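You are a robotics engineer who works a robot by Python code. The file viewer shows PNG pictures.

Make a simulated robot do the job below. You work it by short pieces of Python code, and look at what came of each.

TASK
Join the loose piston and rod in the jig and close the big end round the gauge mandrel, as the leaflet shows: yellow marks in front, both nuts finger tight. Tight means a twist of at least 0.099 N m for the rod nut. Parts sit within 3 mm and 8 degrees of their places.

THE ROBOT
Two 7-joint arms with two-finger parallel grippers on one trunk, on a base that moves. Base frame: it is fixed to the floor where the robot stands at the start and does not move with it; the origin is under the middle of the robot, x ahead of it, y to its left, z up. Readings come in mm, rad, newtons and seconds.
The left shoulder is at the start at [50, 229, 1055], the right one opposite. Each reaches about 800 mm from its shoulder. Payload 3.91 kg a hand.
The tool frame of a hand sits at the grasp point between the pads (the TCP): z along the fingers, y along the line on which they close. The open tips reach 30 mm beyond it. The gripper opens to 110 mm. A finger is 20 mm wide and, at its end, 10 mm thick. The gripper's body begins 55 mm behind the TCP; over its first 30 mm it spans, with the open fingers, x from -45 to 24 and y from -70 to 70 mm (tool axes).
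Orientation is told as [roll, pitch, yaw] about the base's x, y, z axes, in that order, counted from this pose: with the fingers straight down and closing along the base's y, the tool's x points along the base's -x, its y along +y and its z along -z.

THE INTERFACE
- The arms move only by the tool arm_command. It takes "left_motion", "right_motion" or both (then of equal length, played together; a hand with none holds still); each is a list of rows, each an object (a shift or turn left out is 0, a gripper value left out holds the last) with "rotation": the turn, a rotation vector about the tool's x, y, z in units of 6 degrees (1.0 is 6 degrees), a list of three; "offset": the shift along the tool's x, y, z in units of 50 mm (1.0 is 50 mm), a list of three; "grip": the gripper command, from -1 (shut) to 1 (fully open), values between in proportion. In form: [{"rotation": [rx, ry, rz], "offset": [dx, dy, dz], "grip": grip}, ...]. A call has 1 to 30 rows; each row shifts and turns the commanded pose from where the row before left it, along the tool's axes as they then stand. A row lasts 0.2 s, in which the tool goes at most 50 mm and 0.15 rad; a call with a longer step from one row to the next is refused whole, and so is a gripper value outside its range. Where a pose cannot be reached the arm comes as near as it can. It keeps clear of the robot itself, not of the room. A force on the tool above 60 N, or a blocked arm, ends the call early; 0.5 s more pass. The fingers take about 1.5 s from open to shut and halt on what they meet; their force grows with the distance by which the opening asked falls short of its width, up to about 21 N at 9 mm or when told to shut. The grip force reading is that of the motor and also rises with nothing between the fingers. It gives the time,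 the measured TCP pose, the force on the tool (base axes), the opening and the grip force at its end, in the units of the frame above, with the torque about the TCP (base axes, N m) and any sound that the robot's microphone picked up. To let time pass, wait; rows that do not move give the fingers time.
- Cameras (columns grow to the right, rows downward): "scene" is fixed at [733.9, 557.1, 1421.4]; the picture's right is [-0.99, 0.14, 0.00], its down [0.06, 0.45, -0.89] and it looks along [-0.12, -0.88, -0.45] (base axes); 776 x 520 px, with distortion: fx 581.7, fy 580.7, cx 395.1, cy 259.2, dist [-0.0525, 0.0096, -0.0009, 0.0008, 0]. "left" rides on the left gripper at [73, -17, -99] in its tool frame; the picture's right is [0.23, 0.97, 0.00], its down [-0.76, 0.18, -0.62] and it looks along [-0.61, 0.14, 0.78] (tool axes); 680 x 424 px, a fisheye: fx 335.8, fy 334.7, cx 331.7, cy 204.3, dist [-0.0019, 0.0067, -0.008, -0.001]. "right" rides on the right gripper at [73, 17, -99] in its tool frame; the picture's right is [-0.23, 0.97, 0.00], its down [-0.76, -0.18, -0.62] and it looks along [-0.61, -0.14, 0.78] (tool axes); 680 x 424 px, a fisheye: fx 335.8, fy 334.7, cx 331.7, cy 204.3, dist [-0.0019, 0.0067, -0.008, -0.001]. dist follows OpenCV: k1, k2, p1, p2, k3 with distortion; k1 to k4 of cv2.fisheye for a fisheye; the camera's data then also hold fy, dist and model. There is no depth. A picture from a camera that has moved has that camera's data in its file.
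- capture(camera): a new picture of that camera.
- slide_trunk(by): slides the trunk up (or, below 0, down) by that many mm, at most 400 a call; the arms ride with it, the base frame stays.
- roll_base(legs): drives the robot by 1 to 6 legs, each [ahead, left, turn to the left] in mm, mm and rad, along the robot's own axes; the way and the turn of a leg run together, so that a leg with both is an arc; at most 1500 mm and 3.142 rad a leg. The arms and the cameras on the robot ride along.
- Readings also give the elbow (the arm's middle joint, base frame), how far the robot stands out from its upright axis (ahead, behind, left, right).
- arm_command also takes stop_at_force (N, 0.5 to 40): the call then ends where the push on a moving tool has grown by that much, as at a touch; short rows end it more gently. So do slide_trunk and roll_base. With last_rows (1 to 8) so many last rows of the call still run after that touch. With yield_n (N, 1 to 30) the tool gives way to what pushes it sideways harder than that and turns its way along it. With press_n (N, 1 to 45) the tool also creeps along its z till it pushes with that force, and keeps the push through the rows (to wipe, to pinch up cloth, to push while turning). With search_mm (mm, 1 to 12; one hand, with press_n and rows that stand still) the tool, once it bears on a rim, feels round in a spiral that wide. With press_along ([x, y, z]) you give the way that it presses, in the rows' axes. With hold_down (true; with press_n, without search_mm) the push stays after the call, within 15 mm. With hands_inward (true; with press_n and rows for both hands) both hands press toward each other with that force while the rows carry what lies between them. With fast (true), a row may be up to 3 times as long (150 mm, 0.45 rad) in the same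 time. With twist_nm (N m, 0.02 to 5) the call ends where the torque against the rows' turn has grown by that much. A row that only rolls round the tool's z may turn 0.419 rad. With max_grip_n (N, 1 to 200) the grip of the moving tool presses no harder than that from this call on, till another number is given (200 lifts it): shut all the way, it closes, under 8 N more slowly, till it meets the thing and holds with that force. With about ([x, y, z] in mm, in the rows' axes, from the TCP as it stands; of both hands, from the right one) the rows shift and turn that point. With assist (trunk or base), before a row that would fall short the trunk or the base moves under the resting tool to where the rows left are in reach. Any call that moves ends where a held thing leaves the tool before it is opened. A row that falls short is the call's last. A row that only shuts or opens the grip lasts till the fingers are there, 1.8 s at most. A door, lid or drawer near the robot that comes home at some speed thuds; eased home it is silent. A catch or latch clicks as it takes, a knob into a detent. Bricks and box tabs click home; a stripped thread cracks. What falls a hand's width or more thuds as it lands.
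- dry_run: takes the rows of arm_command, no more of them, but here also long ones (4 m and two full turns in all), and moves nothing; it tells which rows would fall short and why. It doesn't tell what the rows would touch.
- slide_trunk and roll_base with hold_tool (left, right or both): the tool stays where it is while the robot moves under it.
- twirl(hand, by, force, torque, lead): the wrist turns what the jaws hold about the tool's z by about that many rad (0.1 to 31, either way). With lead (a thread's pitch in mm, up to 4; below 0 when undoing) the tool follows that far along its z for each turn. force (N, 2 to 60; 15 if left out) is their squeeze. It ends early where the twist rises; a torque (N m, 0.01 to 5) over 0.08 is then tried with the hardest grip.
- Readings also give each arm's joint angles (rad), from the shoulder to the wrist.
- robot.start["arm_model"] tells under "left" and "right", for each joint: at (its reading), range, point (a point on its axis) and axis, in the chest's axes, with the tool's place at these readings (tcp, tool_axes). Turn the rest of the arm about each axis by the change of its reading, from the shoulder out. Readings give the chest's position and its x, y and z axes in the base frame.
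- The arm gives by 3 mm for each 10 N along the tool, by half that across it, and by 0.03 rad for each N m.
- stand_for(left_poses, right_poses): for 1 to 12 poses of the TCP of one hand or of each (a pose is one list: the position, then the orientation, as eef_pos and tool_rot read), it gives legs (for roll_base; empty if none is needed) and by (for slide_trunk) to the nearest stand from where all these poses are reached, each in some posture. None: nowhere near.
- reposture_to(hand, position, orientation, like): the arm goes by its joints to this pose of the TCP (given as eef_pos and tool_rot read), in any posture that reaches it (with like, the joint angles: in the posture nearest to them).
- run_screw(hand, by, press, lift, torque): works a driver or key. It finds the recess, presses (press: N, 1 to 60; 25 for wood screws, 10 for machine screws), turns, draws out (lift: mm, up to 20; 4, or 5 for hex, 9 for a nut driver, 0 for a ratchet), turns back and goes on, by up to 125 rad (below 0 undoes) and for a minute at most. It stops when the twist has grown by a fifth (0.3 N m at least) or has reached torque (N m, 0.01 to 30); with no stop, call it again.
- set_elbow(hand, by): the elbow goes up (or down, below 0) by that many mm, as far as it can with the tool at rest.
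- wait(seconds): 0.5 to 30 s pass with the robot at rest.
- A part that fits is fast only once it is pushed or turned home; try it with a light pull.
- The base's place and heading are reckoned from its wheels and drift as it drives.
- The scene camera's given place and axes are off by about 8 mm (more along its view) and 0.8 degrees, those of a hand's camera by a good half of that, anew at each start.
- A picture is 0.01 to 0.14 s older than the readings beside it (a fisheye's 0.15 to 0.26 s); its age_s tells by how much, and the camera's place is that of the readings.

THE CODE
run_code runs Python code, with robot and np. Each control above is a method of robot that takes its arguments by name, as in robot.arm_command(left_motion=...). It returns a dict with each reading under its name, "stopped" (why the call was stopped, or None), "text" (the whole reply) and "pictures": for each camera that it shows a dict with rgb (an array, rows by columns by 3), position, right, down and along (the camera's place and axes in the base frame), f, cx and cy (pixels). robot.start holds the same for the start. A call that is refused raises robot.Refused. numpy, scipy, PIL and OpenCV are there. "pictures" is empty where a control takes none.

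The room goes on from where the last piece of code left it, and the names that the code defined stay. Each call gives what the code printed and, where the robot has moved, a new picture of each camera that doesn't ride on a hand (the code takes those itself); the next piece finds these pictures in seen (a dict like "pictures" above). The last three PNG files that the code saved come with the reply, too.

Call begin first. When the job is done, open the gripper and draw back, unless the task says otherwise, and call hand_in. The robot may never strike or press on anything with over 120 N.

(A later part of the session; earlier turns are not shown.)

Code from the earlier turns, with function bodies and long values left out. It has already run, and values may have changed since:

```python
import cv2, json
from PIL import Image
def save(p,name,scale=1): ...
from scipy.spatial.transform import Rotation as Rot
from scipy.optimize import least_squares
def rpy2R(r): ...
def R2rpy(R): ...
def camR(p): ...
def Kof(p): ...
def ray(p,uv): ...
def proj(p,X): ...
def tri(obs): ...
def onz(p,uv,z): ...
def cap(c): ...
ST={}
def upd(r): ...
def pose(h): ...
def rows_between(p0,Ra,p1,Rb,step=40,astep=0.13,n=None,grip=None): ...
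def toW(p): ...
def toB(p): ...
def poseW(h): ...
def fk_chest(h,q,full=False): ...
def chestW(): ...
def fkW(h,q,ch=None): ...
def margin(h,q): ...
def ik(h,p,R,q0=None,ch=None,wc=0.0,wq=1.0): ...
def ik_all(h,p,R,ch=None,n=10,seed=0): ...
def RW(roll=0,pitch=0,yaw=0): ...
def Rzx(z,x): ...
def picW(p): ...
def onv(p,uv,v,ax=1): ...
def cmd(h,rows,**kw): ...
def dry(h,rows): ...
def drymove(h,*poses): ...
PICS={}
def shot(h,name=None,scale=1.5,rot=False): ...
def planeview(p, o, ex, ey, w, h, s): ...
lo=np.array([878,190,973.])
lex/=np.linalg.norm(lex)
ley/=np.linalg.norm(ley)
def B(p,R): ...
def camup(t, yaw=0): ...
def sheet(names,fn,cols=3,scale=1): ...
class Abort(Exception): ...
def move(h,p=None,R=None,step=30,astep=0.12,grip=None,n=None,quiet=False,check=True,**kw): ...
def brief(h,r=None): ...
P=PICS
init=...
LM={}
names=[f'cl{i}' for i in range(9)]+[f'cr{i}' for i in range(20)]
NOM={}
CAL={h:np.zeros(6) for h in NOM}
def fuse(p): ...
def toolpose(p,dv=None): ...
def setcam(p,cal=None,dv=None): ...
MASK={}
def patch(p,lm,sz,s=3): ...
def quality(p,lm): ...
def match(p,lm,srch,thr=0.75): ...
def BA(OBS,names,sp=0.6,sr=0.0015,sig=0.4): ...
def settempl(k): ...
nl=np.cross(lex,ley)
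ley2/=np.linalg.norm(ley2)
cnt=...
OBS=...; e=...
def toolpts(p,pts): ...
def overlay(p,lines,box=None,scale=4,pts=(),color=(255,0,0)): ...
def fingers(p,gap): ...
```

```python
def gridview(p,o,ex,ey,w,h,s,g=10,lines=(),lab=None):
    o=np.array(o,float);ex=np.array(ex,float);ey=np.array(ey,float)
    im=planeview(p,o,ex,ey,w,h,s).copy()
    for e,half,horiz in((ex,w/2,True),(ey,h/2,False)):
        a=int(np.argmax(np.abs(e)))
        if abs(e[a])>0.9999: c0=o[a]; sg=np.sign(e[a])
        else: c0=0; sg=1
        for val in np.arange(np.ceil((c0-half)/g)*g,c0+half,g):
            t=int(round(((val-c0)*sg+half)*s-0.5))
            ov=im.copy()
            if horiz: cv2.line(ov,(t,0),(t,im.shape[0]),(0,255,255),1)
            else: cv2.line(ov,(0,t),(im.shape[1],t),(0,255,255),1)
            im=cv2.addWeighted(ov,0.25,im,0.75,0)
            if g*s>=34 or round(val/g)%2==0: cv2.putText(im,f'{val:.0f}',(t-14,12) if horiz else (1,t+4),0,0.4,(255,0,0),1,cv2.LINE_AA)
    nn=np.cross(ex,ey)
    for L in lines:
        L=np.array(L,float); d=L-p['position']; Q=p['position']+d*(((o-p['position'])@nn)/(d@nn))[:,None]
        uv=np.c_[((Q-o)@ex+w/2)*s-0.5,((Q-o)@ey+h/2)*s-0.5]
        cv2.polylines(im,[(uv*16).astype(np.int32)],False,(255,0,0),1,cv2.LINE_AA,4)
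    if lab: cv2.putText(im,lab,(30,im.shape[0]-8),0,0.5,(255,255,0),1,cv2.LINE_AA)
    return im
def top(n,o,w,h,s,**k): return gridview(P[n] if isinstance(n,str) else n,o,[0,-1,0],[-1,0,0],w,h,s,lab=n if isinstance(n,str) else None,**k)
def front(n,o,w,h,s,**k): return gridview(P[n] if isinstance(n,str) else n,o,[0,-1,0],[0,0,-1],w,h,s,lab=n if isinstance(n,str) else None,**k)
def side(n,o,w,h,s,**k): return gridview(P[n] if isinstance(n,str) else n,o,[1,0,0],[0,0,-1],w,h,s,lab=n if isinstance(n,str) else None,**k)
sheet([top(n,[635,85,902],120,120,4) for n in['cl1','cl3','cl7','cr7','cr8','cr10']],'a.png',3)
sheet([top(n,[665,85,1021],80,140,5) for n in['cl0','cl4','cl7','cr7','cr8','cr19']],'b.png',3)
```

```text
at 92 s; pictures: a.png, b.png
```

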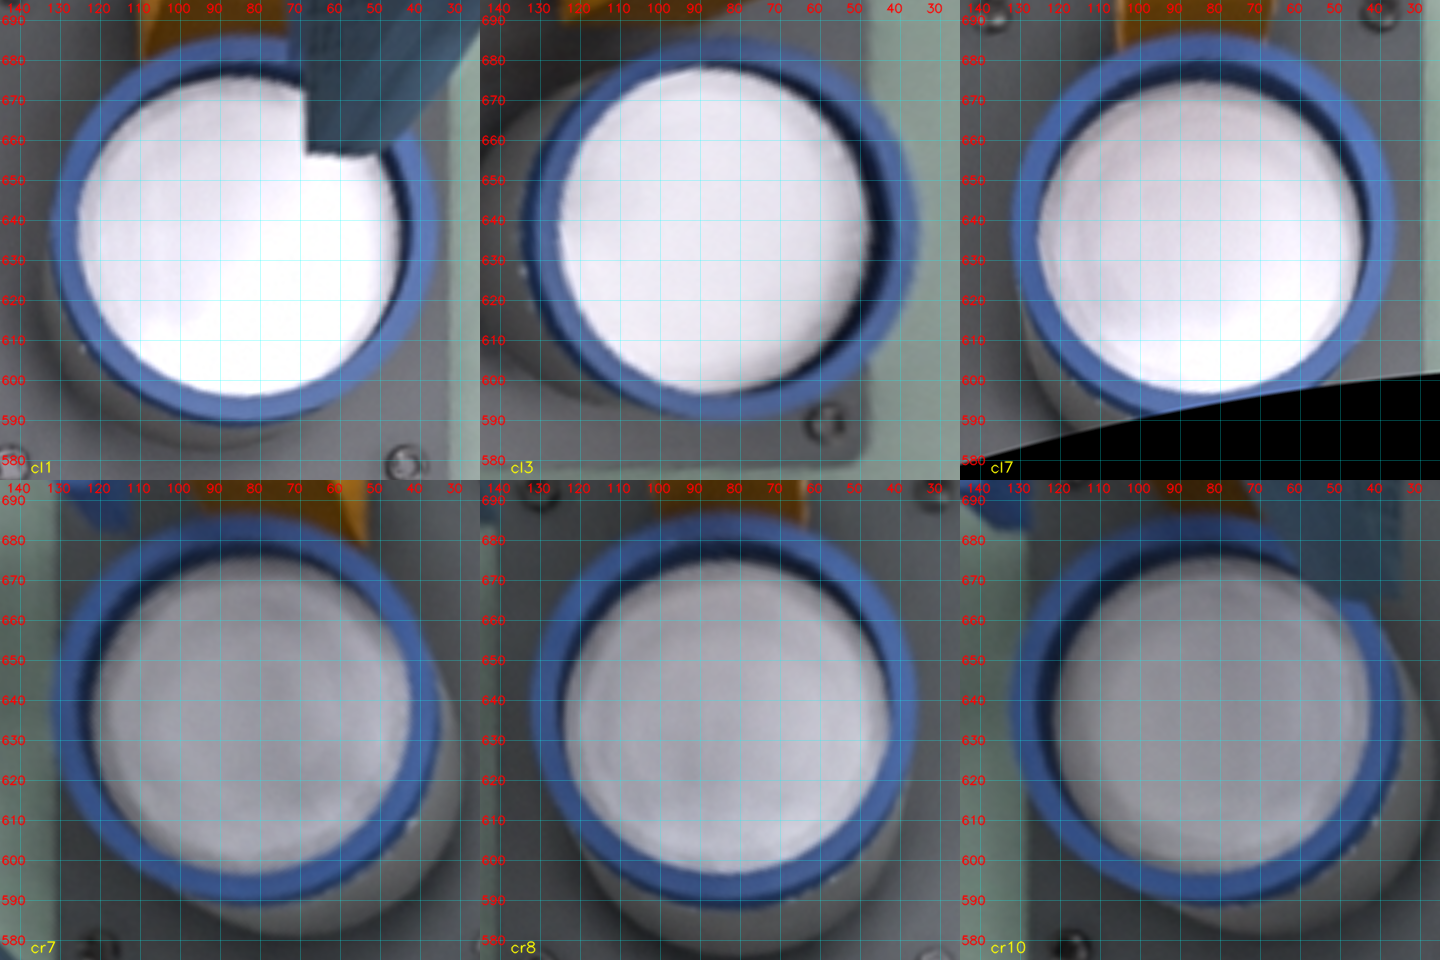

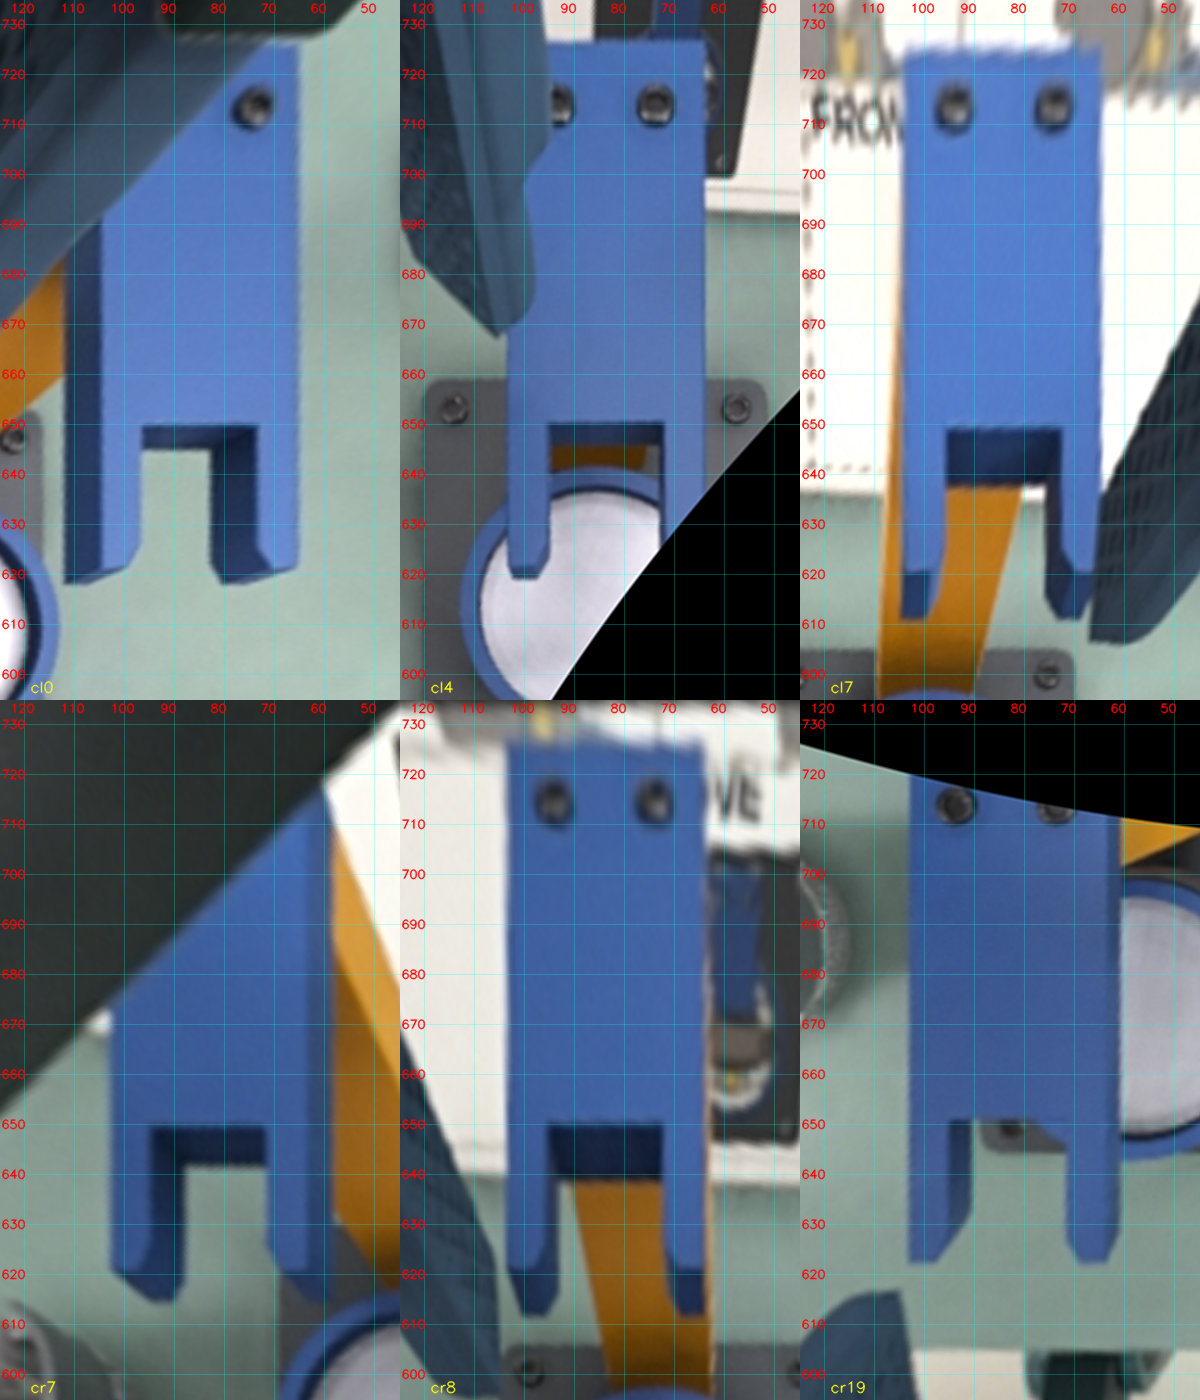

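```python
sheet([top(n,[645,250,895],110,110,4.5) for n in['cl0','cl1','cl2','cl5','cl6','cl8']],'a.png',3)
sheet([top(n,[585,-300,876],240,110,6) for n in['cr1','cr13']],'b.png',1)
```

```text
at 92 s; pictures: a.png, b.png
```

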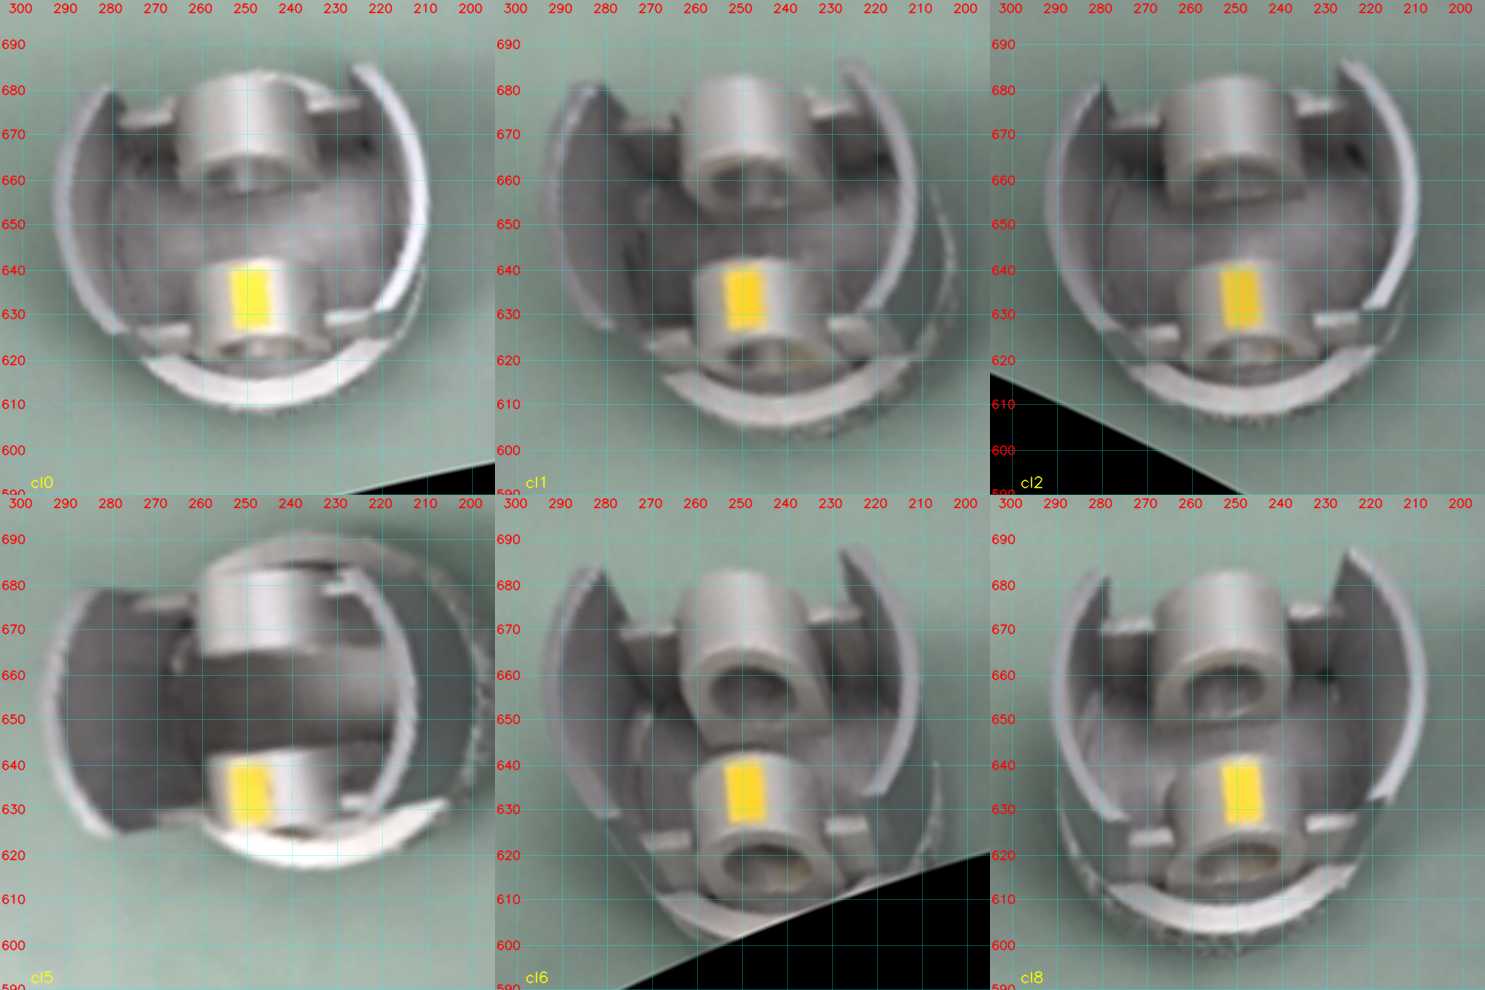

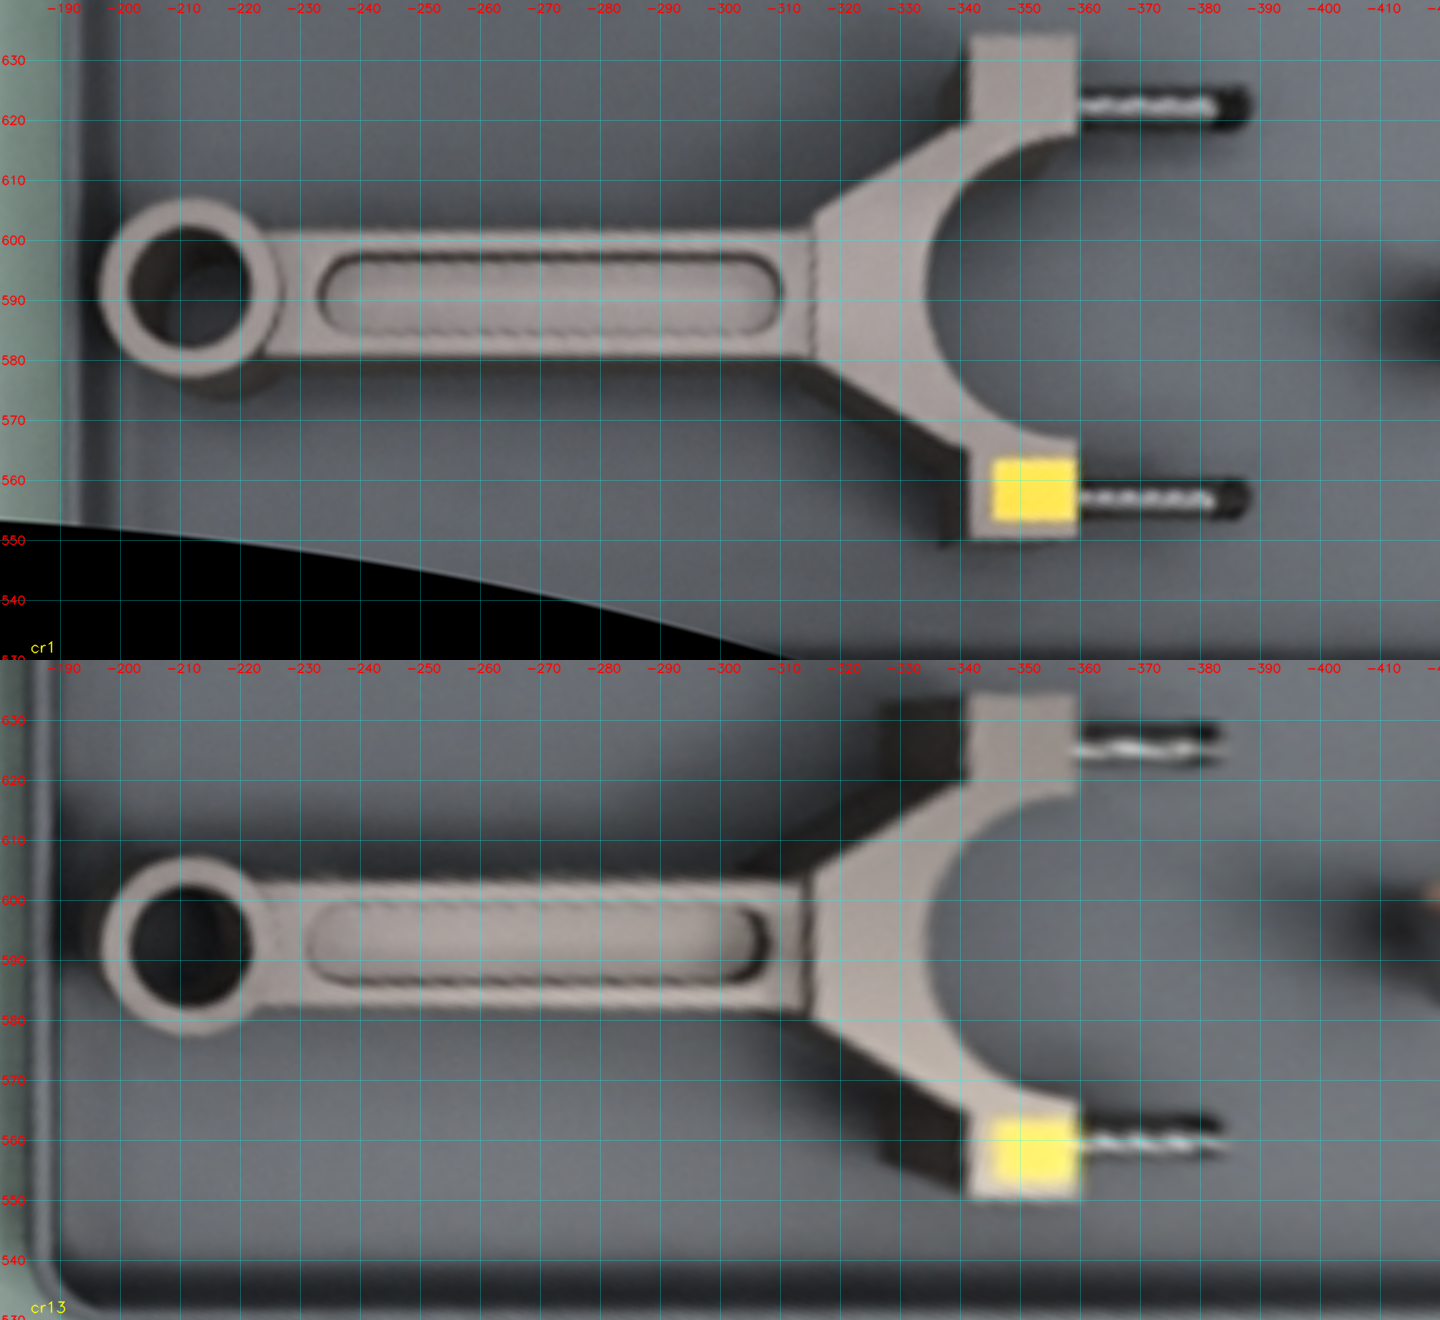

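```python
_shot=shot
def shot(h,name=None,scale=0,settle=True):
    if settle and h!='scene': upd(robot.wait(seconds=0.5))
    p=_shot(h,name,scale)
    if h!='scene': setcam(p); p['gap']=ST[h+'_finger_gap']
    return p
move('right',[600,-250,1080],RW(0,0,-90))
move('left',[590,290,1060],RW(0,0,-90))
move('left',[590,270,1040],RW(0,0,-175))
move('left',[590,255,1000],camup(55))
shot('left','p1')
move('left',[570,250,950],camup(30))
shot('left','p2')
sheet(['p1','p2'],'a.png',1,1.6)
```

```text
right p=[ 600.1 -252.  1079. ] z=[ 0.003  0.004 -1.   ] y=[1.    0.003 0.003] F=[ 0.3 -0.6  0.9] M=[ 0.04 -0.01  0.  ] gap=110.1 gf=0.0 mg=0.20 el=[ 349. -400. 1196.]
left p=[ 589.5  292.1 1059.2] z=[-0.    -0.002 -1.   ] y=[ 1.    -0.009  0.   ] F=[-0.6  0.5 -0.7] M=[ 0.03  0.01 -0.01] gap=109.9 gf=0.0 mg=0.26 el=[ 389.  506. 1194.]
left p=[ 590.9  269.7 1040.4] z=[-0.002 -0.003 -1.   ] y=[ 0.093 -0.996  0.003] F=[ 0.1  0.  -1.2] M=[-0.02  0.02  0.01] gap=109.9 gf=0.2 mg=0.29 el=[ 397.  494. 1185.]
left p=[589.2 253.3 999.2] z=[ 0.577  0.007 -0.817] y=[ 0.002 -1.    -0.007] F=[0.1 0.3 0.3] M=[-0.01 -0.03  0.03] gap=109.9 gf=0.0 mg=0.38 el=[ 363.  530. 1160.]
left p=[570.5 251.  950.8] z=[ 0.866 -0.001 -0.499] y=[-0.002 -1.    -0.001] F=[-0.1 -0.3 -0.7] M=[0.01 0.03 0.02] gap=109.9 gf=0.0 mg=0.23 el=[ 338.  538. 1109.]
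at 105 s; pictures: scene, a.png
```

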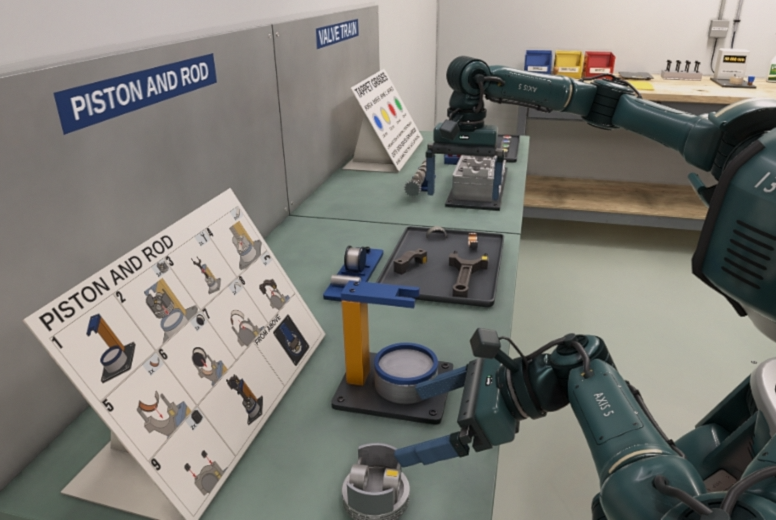

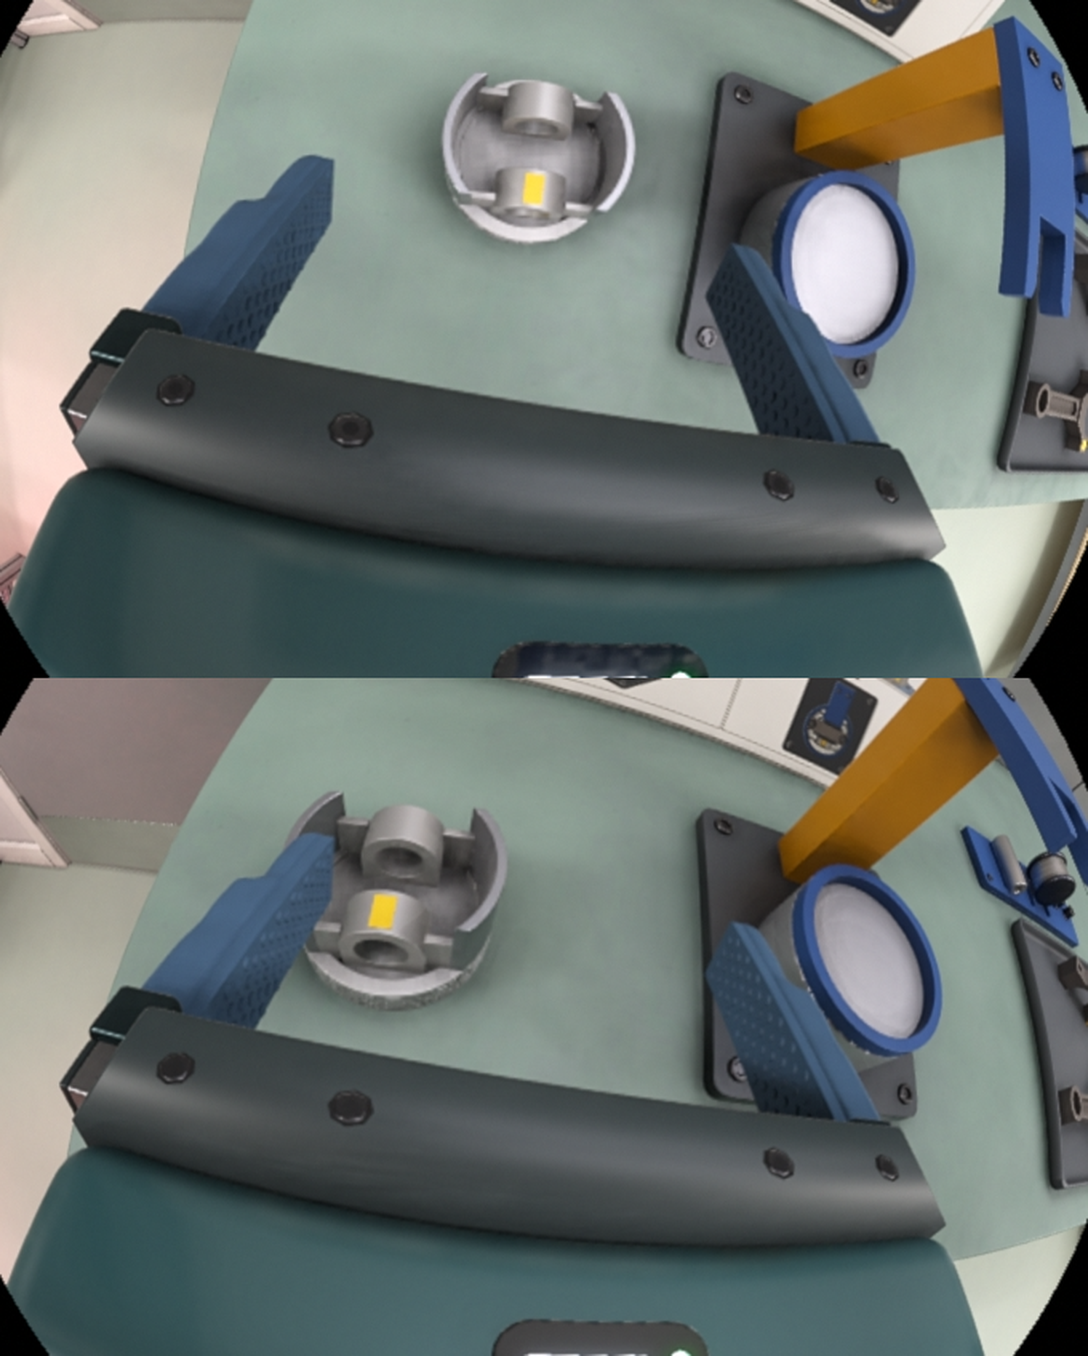

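```python
upd(robot.wait(seconds=2))
shot('left','p3')
sheet([top(n,[650,270,895],150,120,4) for n in['cl8','p1','p2','p3']],'a.png',2)
print(ST['time_s'])
```

```text
107.4
at 107 s; pictures: scene, a.png
```

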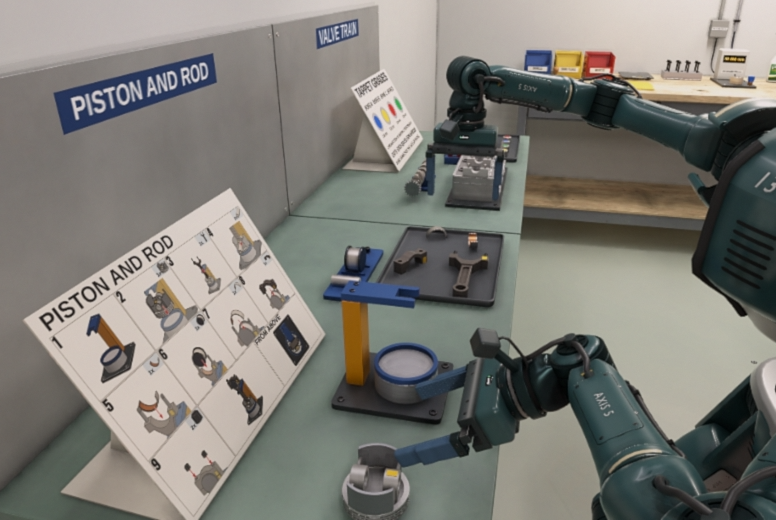

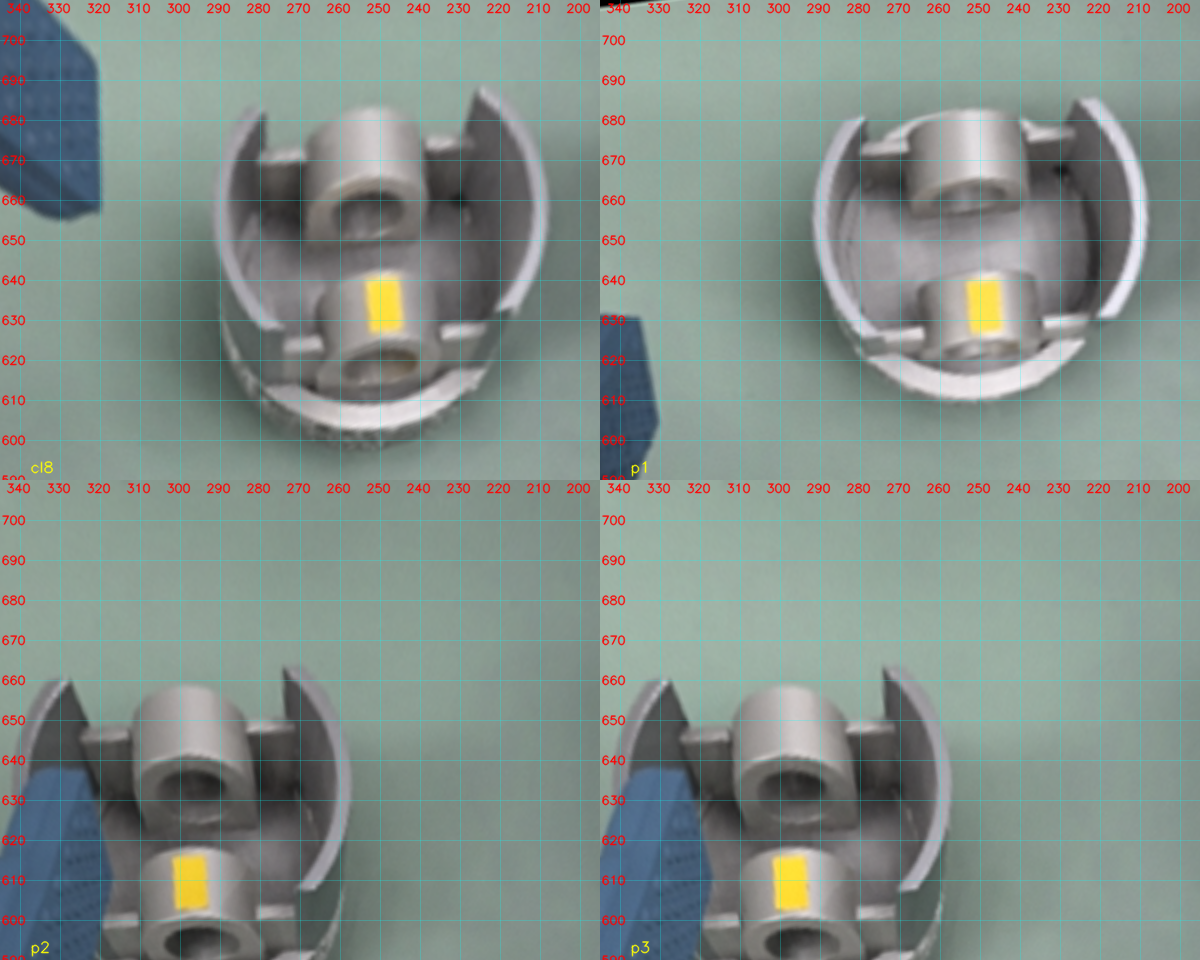

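```python
move('left',[570,298,985],camup(45)); shot('left','p4')
move('left',[600,298,975],camup(65)); shot('left','p5')
move('left',[545,298,945],camup(25)); shot('left','p6')
from scipy.ndimage import map_coordinates,gaussian_filter
def circ(c,r,a0=0,a1=360,n=40,ax='z'):
    a=np.radians(np.linspace(a0,a1,n)); C,S,Z=np.cos(a)*r,np.sin(a)*r,0*a
    return np.array(c,float)+{'z':np.c_[C,S,Z],'x':np.c_[Z,C,S],'y':np.c_[C,Z,S]}[ax]
def seg(a,b,n=10): return np.linspace(np.array(a,float),np.array(b,float),n)
def T6(t,rv=(0,0,0)):
    R=Rot.from_rotvec(np.radians(rv)).as_matrix(); t=np.array(t,float); return lambda X:np.array(X,float)@R.T+t
def efit(model,par,free,views,srch=(3,2,1.5,1.5),prior={},verbose=True,ming=4):
    # model(par,view)->list of 3D polylines ; edges searched along the image normal
    par=dict(par); G={}
    for n in views:
        im=P[n]['rgb'].astype(np.float32); G[n]=[gaussian_filter(im[...,c],0.5) for c in range(3)]
    for sr in srch:
        data=[]
        for n in views:
            p=P[n]; Ls=model(par,n); uvs=[proj(p,L).reshape(-1,2) for L in Ls]
            uv=np.concatenate(uvs); tg=np.concatenate([np.gradient(u,axis=0) for u in uvs]); tg/=np.linalg.norm(tg,axis=1)[:,None]+1e-9
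            nr=np.c_[-tg[:,1],tg[:,0]]; ts=np.arange(-sr-0.5,sr+0.51,0.125)
            prof=0
            for w in(-0.7,0,0.7):
                Q=uv[:,None]+nr[:,None]*ts[None,:,None]+w*tg[:,None]
                prof=prof+np.stack([map_coordinates(g,[Q[...,1],Q[...,0]],order=3,mode='nearest') for g in G[n]],-1)/3
            gr=np.linalg.norm(prof[:,8:]-prof[:,:-8],axis=-1)/np.sqrt(3); tt=ts[4:-4]
            i=np.argmax(gr*np.exp(-0.5*(tt/(1.2*sr))**2),1)
            for _ in range(4):
                ar=np.arange(len(i)); i=np.where(gr[ar,np.minimum(i+1,len(tt)-1)]>gr[ar,i],np.minimum(i+1,len(tt)-1),np.where(gr[ar,np.maximum(i-1,0)]>gr[ar,i],np.maximum(i-1,0),i))
            gm=gr[np.arange(len(i)),i]; ok=(i>0)&(i<len(tt)-1)&(gm>ming)&(uv[:,0]>3)&(uv[:,0]<p['rgb'].shape[1]-4)&(uv[:,1]>3)&(uv[:,1]<p['rgb'].shape[0]-4)
            data.append((n,ok,uv+nr*tt[i][:,None],nr,np.sqrt(np.minimum(gm/15,1))))
        def f(x):
            q=dict(par,**dict(zip(free,x))); out=[]
            for n,ok,tar,nr,w in data:
                uv=proj(P[n],np.concatenate(model(q,n))); out.append((((uv-tar)*nr).sum(1)*w)[ok])
            out.append([(q[k]-m)/s*0.3 for k,(m,s) in prior.items()])
            return np.concatenate(out)
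        s=least_squares(f,[par[k] for k in free],loss='soft_l1',f_scale=0.3,diff_step=None,x_scale=1.0)
        par.update(zip(free,s.x))
    sd=np.sqrt(np.diag(np.linalg.pinv(s.jac.T@s.jac)))*0.5
    if verbose: print('n',len(s.fun),'mad',np.median(np.abs(s.fun)).round(2),' '.join(f'{k}={par[k]:.2f}({e:.2f})' for k,e in zip(free,sd)))
    return par
def show(model,par,views,fn='a.png',cols=3,size=480,pad=12):
    ims=[]
    for n in views:
        Ls=model(par,n); uv=proj(P[n],np.concatenate(Ls)); c=(uv.min(0)+uv.max(0))/2; r=(uv.max(0)-uv.min(0)).max()/2+pad
        ims.append(overlay(P[n],[L for L in Ls],(c[0]-r,c[1]-r,c[0]+r,c[1]+r),size/(2*r)))
    sheet(ims,fn,cols)
def piston(q,n=None):
    T=T6([q['u'],q['v'],q['z']],[q.get('rx',0),q.get('ry',0),q['yaw']]); L=[]
    for s in(0,180):
        L+=[circ([0,0,q['Hs']],q['Ro'],s+52,s+128,20),circ([0,0,q['Hs']],q['Ri'],s+52,s+128,20)]
    L+=[circ([q['xi'],0,q['Hp']],q['rb'],0,360,24,'x'),circ([-q['xo'],0,q['Hp']],q['rb'],0,360,24,'x')]
    L+=[circ([x,0,q['Hp']],q['Rb'],45,135,12,'x') for x in(q['xo'],-q['xi'],q['xi'],-q['xo'])]
    if q.get('ring',1): L+=[circ([0,0,q['Hr']],q['Ro'],145,215,16)]
    return [T(l) for l in L]
PQ=dict(u=629,v=299,z=850,yaw=3,Hs=52,Ro=41,Ri=38,xi=11.5,xo=29,Hp=30,rb=10.3,Rb=14.5,Hr=18)
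show(piston,PQ,['p4','p5','p6'])
```

```text
left p=[570.6 299.  984.5] z=[ 0.704 -0.003 -0.71 ] y=[-0.001 -1.     0.003] F=[ 0.2 -0.   0.2] M=[-0.03  0.01 -0.02] gap=109.9 gf=0.0 mg=0.22 el=[ 307.  568. 1157.]
left p=[599.5 298.8 975. ] z=[ 0.427  0.    -0.904] y=[ 0. -1.  0.] F=[-0.6  0.1  0.4] M=[0.01 0.   0.  ] gap=109.9 gf=0.0 mg=0.52 el=[ 346.  542. 1168.]
left p=[543.3 299.  945.7] z=[ 0.907  0.001 -0.42 ] y=[ 0.001 -1.     0.   ] F=[ 0.1  1.2 -0.7] M=[0.05 0.01 0.01] gap=109.9 gf=0.1 mg=0.14 el=[ 286.  572. 1112.]
at 112 s; pictures: scene, a.png
```

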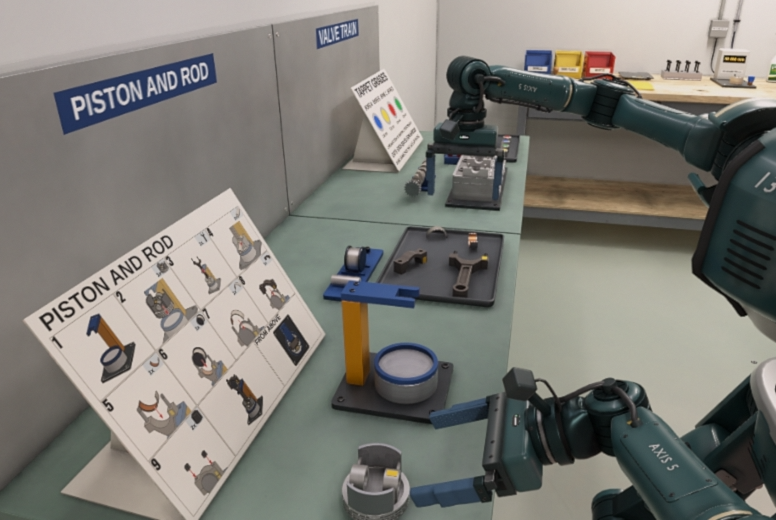

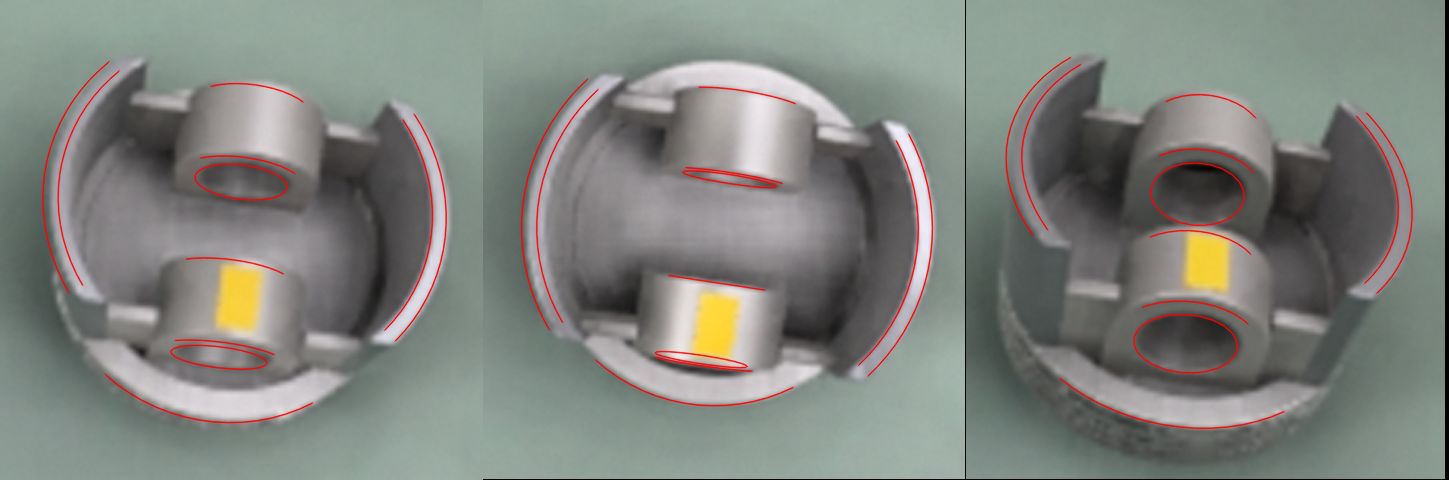

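```python
def piston(q,n=None):
    T=T6([q['u'],q['v'],q['z']],[q.get('rx',0),q.get('ry',0),q['yaw']]); L=[]
    cam=P[n]['position'] if n else None
    for s in(0,180):
        L+=[circ([0,0,q['Hs']],q['Ro'],s+52,s+128,20),circ([0,0,q['Hs']],q['Ri'],s+52,s+128,20)]
    el=90 if cam is None else np.degrees(np.arctan2(q['u']-cam[0],cam[2]-q['z']-30))
    if el>25: L+=[circ([q['xi'],0,q['Hp']],q['rb'],-20,200,20,'x'),circ([-q['xo'],0,q['Hp']],q['rb'],0,360,24,'x')]
    if el>-5: L+=[circ([x,0,q['Hp']],q['Rb'],35,145,12,'x') for x in(q['xo'],-q['xi'])]
    L+=[circ([0,0,q['Hr']],q['Ro'],145,215,16)]
    # skirt ends (far side) and web tops
    for s in(1,-1):
        a=np.radians(q['As']); L.append(seg([q['Ri']*np.cos(a),s*q['Ri']*np.sin(a),q['Hs']],[q['Ro']*np.cos(a),s*q['Ro']*np.sin(a),q['Hs']],3))
        L.append(seg([q['xw'],s*17,q['Hw']],[q['xw'],s*25,q['Hw']],5))
    return [T(l) for l in L]
PQ.update(As=42,xw=25.5,Hw=34)
dims=['Hs','Ro','Ri','xi','xo','Hp','rb','Rb','Hr','As','xw','Hw']
A=efit(piston,dict(PQ,u=654,v=251,yaw=4),['u','v','yaw']+dims,['cl0','cl1','cl2','cl6','cl7','cl8','p1','cr8','cr9','cr10'],srch=(2,1.5,1.5))
PQ=efit(piston,dict(A,u=629,v=299,yaw=3),['u','v','z','yaw'],['p4','p5','p6'])
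for n in['p4','p5','p6']: efit(piston,PQ,['u','v','z','yaw'],[n])
def cup(q,n):
    c=P[n]['position']; a=np.degrees(np.arctan2(c[1]-q['v'],c[0]-q['u']))
    return [circ([q['u'],q['v'],q['z']],q['ri'],0,360,60),circ([q['u'],q['v'],q['z']],q['ro'],a+100,a+260,24),circ([q['u'],q['v'],q['zf']],q['rf'],a+120,a+240,20)]
CQ=efit(cup,dict(u=638.3,v=83.3,z=902,ri=42,ro=48,zf=892,rf=42),['u','v','z','ri','ro','zf'],['cl0','cl2','cl3','cl7','cr7','cr8','cr9','cr11','p1','p2'])
def fork(q,n):
    T=T6([q['u'],q['v'],q['z']],[0,0,q['yaw']]); L=[]
    for s in(1,-1): L+=[seg([-22,s*q['w'],0],[-2,s*q['w'],0],8),seg([-26,s*q['W'],0],[40,s*q['W'],0],16)]
    L.append(seg([0,-9,0],[0,9,0],8))
    return [T(l) for l in L]
FQ=efit(fork,dict(u=650,v=83.3,z=1019.5,yaw=0,w=11.5,W=20),['u','v','z','yaw','w','W'],['cl0','cl4','cl7','cr7','cr8','cr19','p1'],srch=(4,2,1.5))
show(piston,PQ,['p4','p5','p6'])
show(cup,CQ,['cl3','cr8','p2'],'b.png')
```

```text
n 1449 mad 0.14 u=653.76(0.05) v=250.65(0.03) yaw=4.81(0.11) Hs=51.03(0.07) Ro=40.74(0.04) Ri=37.07(0.03) xi=11.78(0.09) xo=28.63(0.09) Hp=29.77(0.19) rb=10.09(0.08) Rb=16.12(0.24) Hr=16.80(0.20) As=44.41(0.29) xw=22.96(0.26) Hw=36.61(0.42)
n 422 mad 0.25 u=629.26(0.05) v=298.21(0.03) z=850.56(0.09) yaw=3.03(0.18)
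n 128 mad 0.14 u=629.63(0.10) v=297.94(0.06) z=850.15(0.22) yaw=3.37(0.34)
n 130 mad 0.25 u=629.15(0.06) v=298.26(0.05) z=850.31(0.21) yaw=3.14(0.27)
n 165 mad 0.2 u=629.19(0.16) v=298.37(0.05) z=850.61(0.18) yaw=2.96(0.23)
n 989 mad 0.25 u=637.68(0.04) v=83.98(0.04) z=902.96(0.07) ri=41.48(0.03) ro=48.06(0.07) zf=894.39(0.09)
n 367 mad 0.24 u=650.71(0.08) v=83.99(0.03) z=1019.86(0.05) yaw=-0.04(0.10) w=11.72(0.05) W=19.92(0.04)
at 112 s; pictures: a.png, b.png
```

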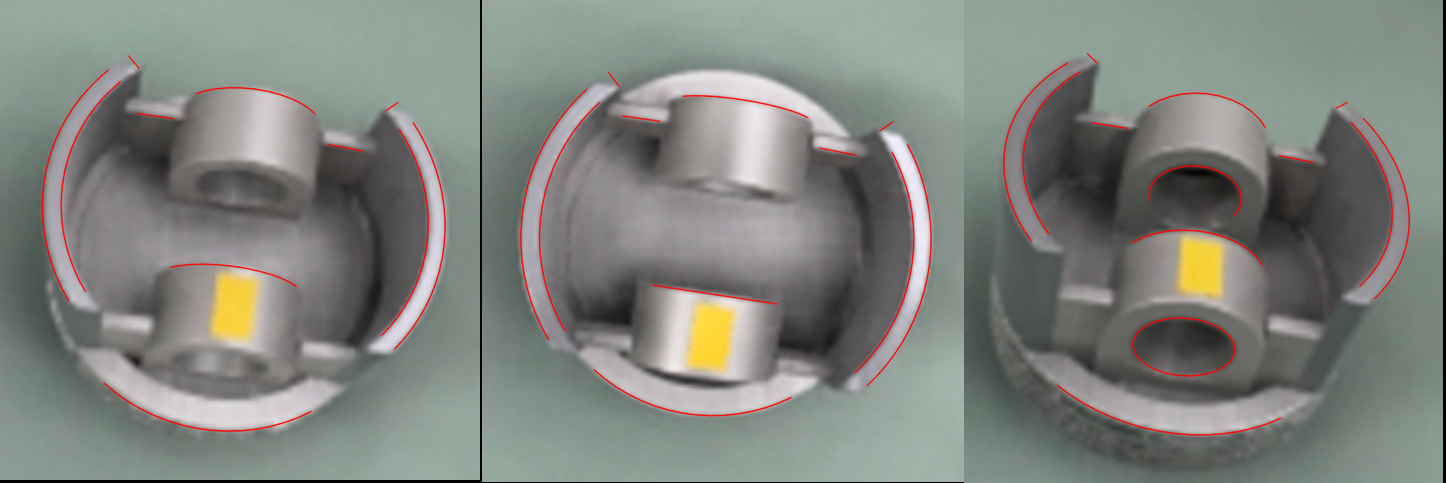

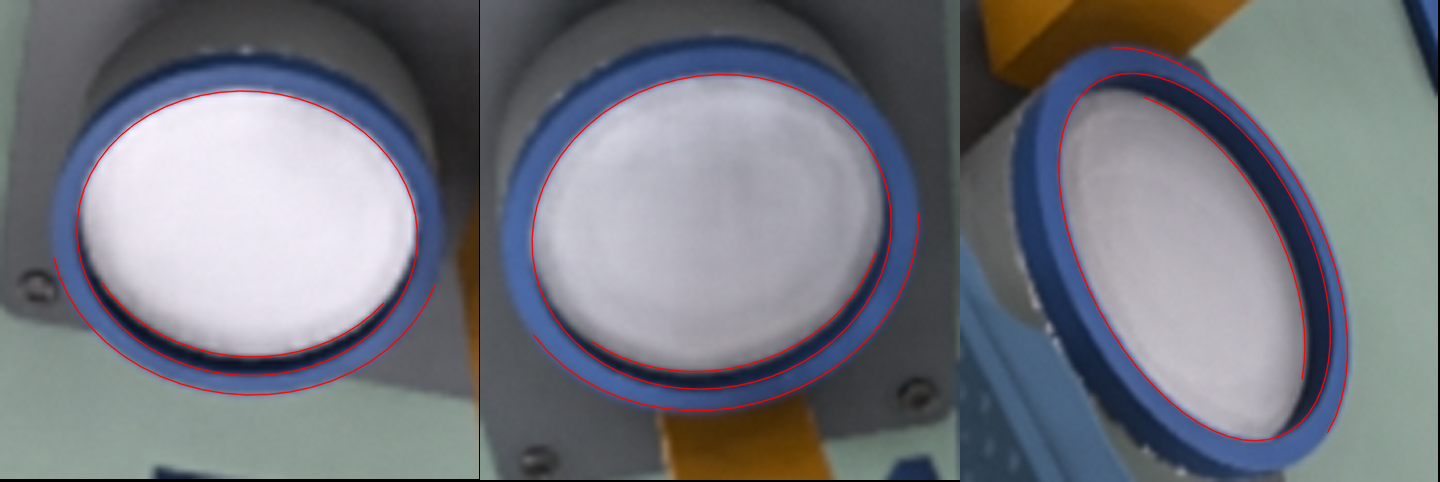

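```python
Rg=camup(35,3.1); cg=np.array([629.3,298.2,886.5]); tg=cg-12*Rg[:,2]
drymove('left',(tg+[-20,0,50],Rg),(tg,Rg),(tg+[0,0,70],Rg),([628,84,965],camup(35)),([628,84,938],camup(35)))
move('left',tg+[-25,0,50],Rg); shot('left','p7')
q=efit(piston,PQ,['u','v','z','yaw'],['p7'])
assert abs(q['u']-PQ['u'])<1.5 and abs(q['v']-PQ['v'])<1.5
move('left',tg,Rg,step=10,stop_at_force=6); shot('left','p8')
q=efit(piston,PQ,['u','v','z','yaw'],['p8'])
Image.fromarray(overlay(P['p8'],piston(q,'p8'),(120,20,560,280),3)).save('a.png')
```

```text
every row is in reach
left p=[595.6 297.1 942.3] z=[ 0.815  0.041 -0.578] y=[ 0.054 -0.999  0.004] F=[ 0.2 -0.2  0.7] M=[0.02 0.02 0.01] gap=109.9 gf=0.1 mg=0.31 el=[ 319.  555. 1122.]
n 129 mad 0.26 u=629.23(0.09) v=298.24(0.05) z=850.52(0.16) yaw=3.25(0.27)
left p=[619.6 298.1 894.4] z=[ 0.818  0.043 -0.574] y=[ 0.051 -0.999 -0.002] F=[ 0.3  0.6 -0.7] M=[-0.04  0.02 -0.02] gap=109.9 gf=0.1 mg=0.47 el=[ 336.  544. 1101.]
n 108 mad 0.37 u=629.12(0.08) v=297.84(0.04) z=851.02(0.09) yaw=3.06(0.27)
at 117 s; pictures: scene, a.png
```

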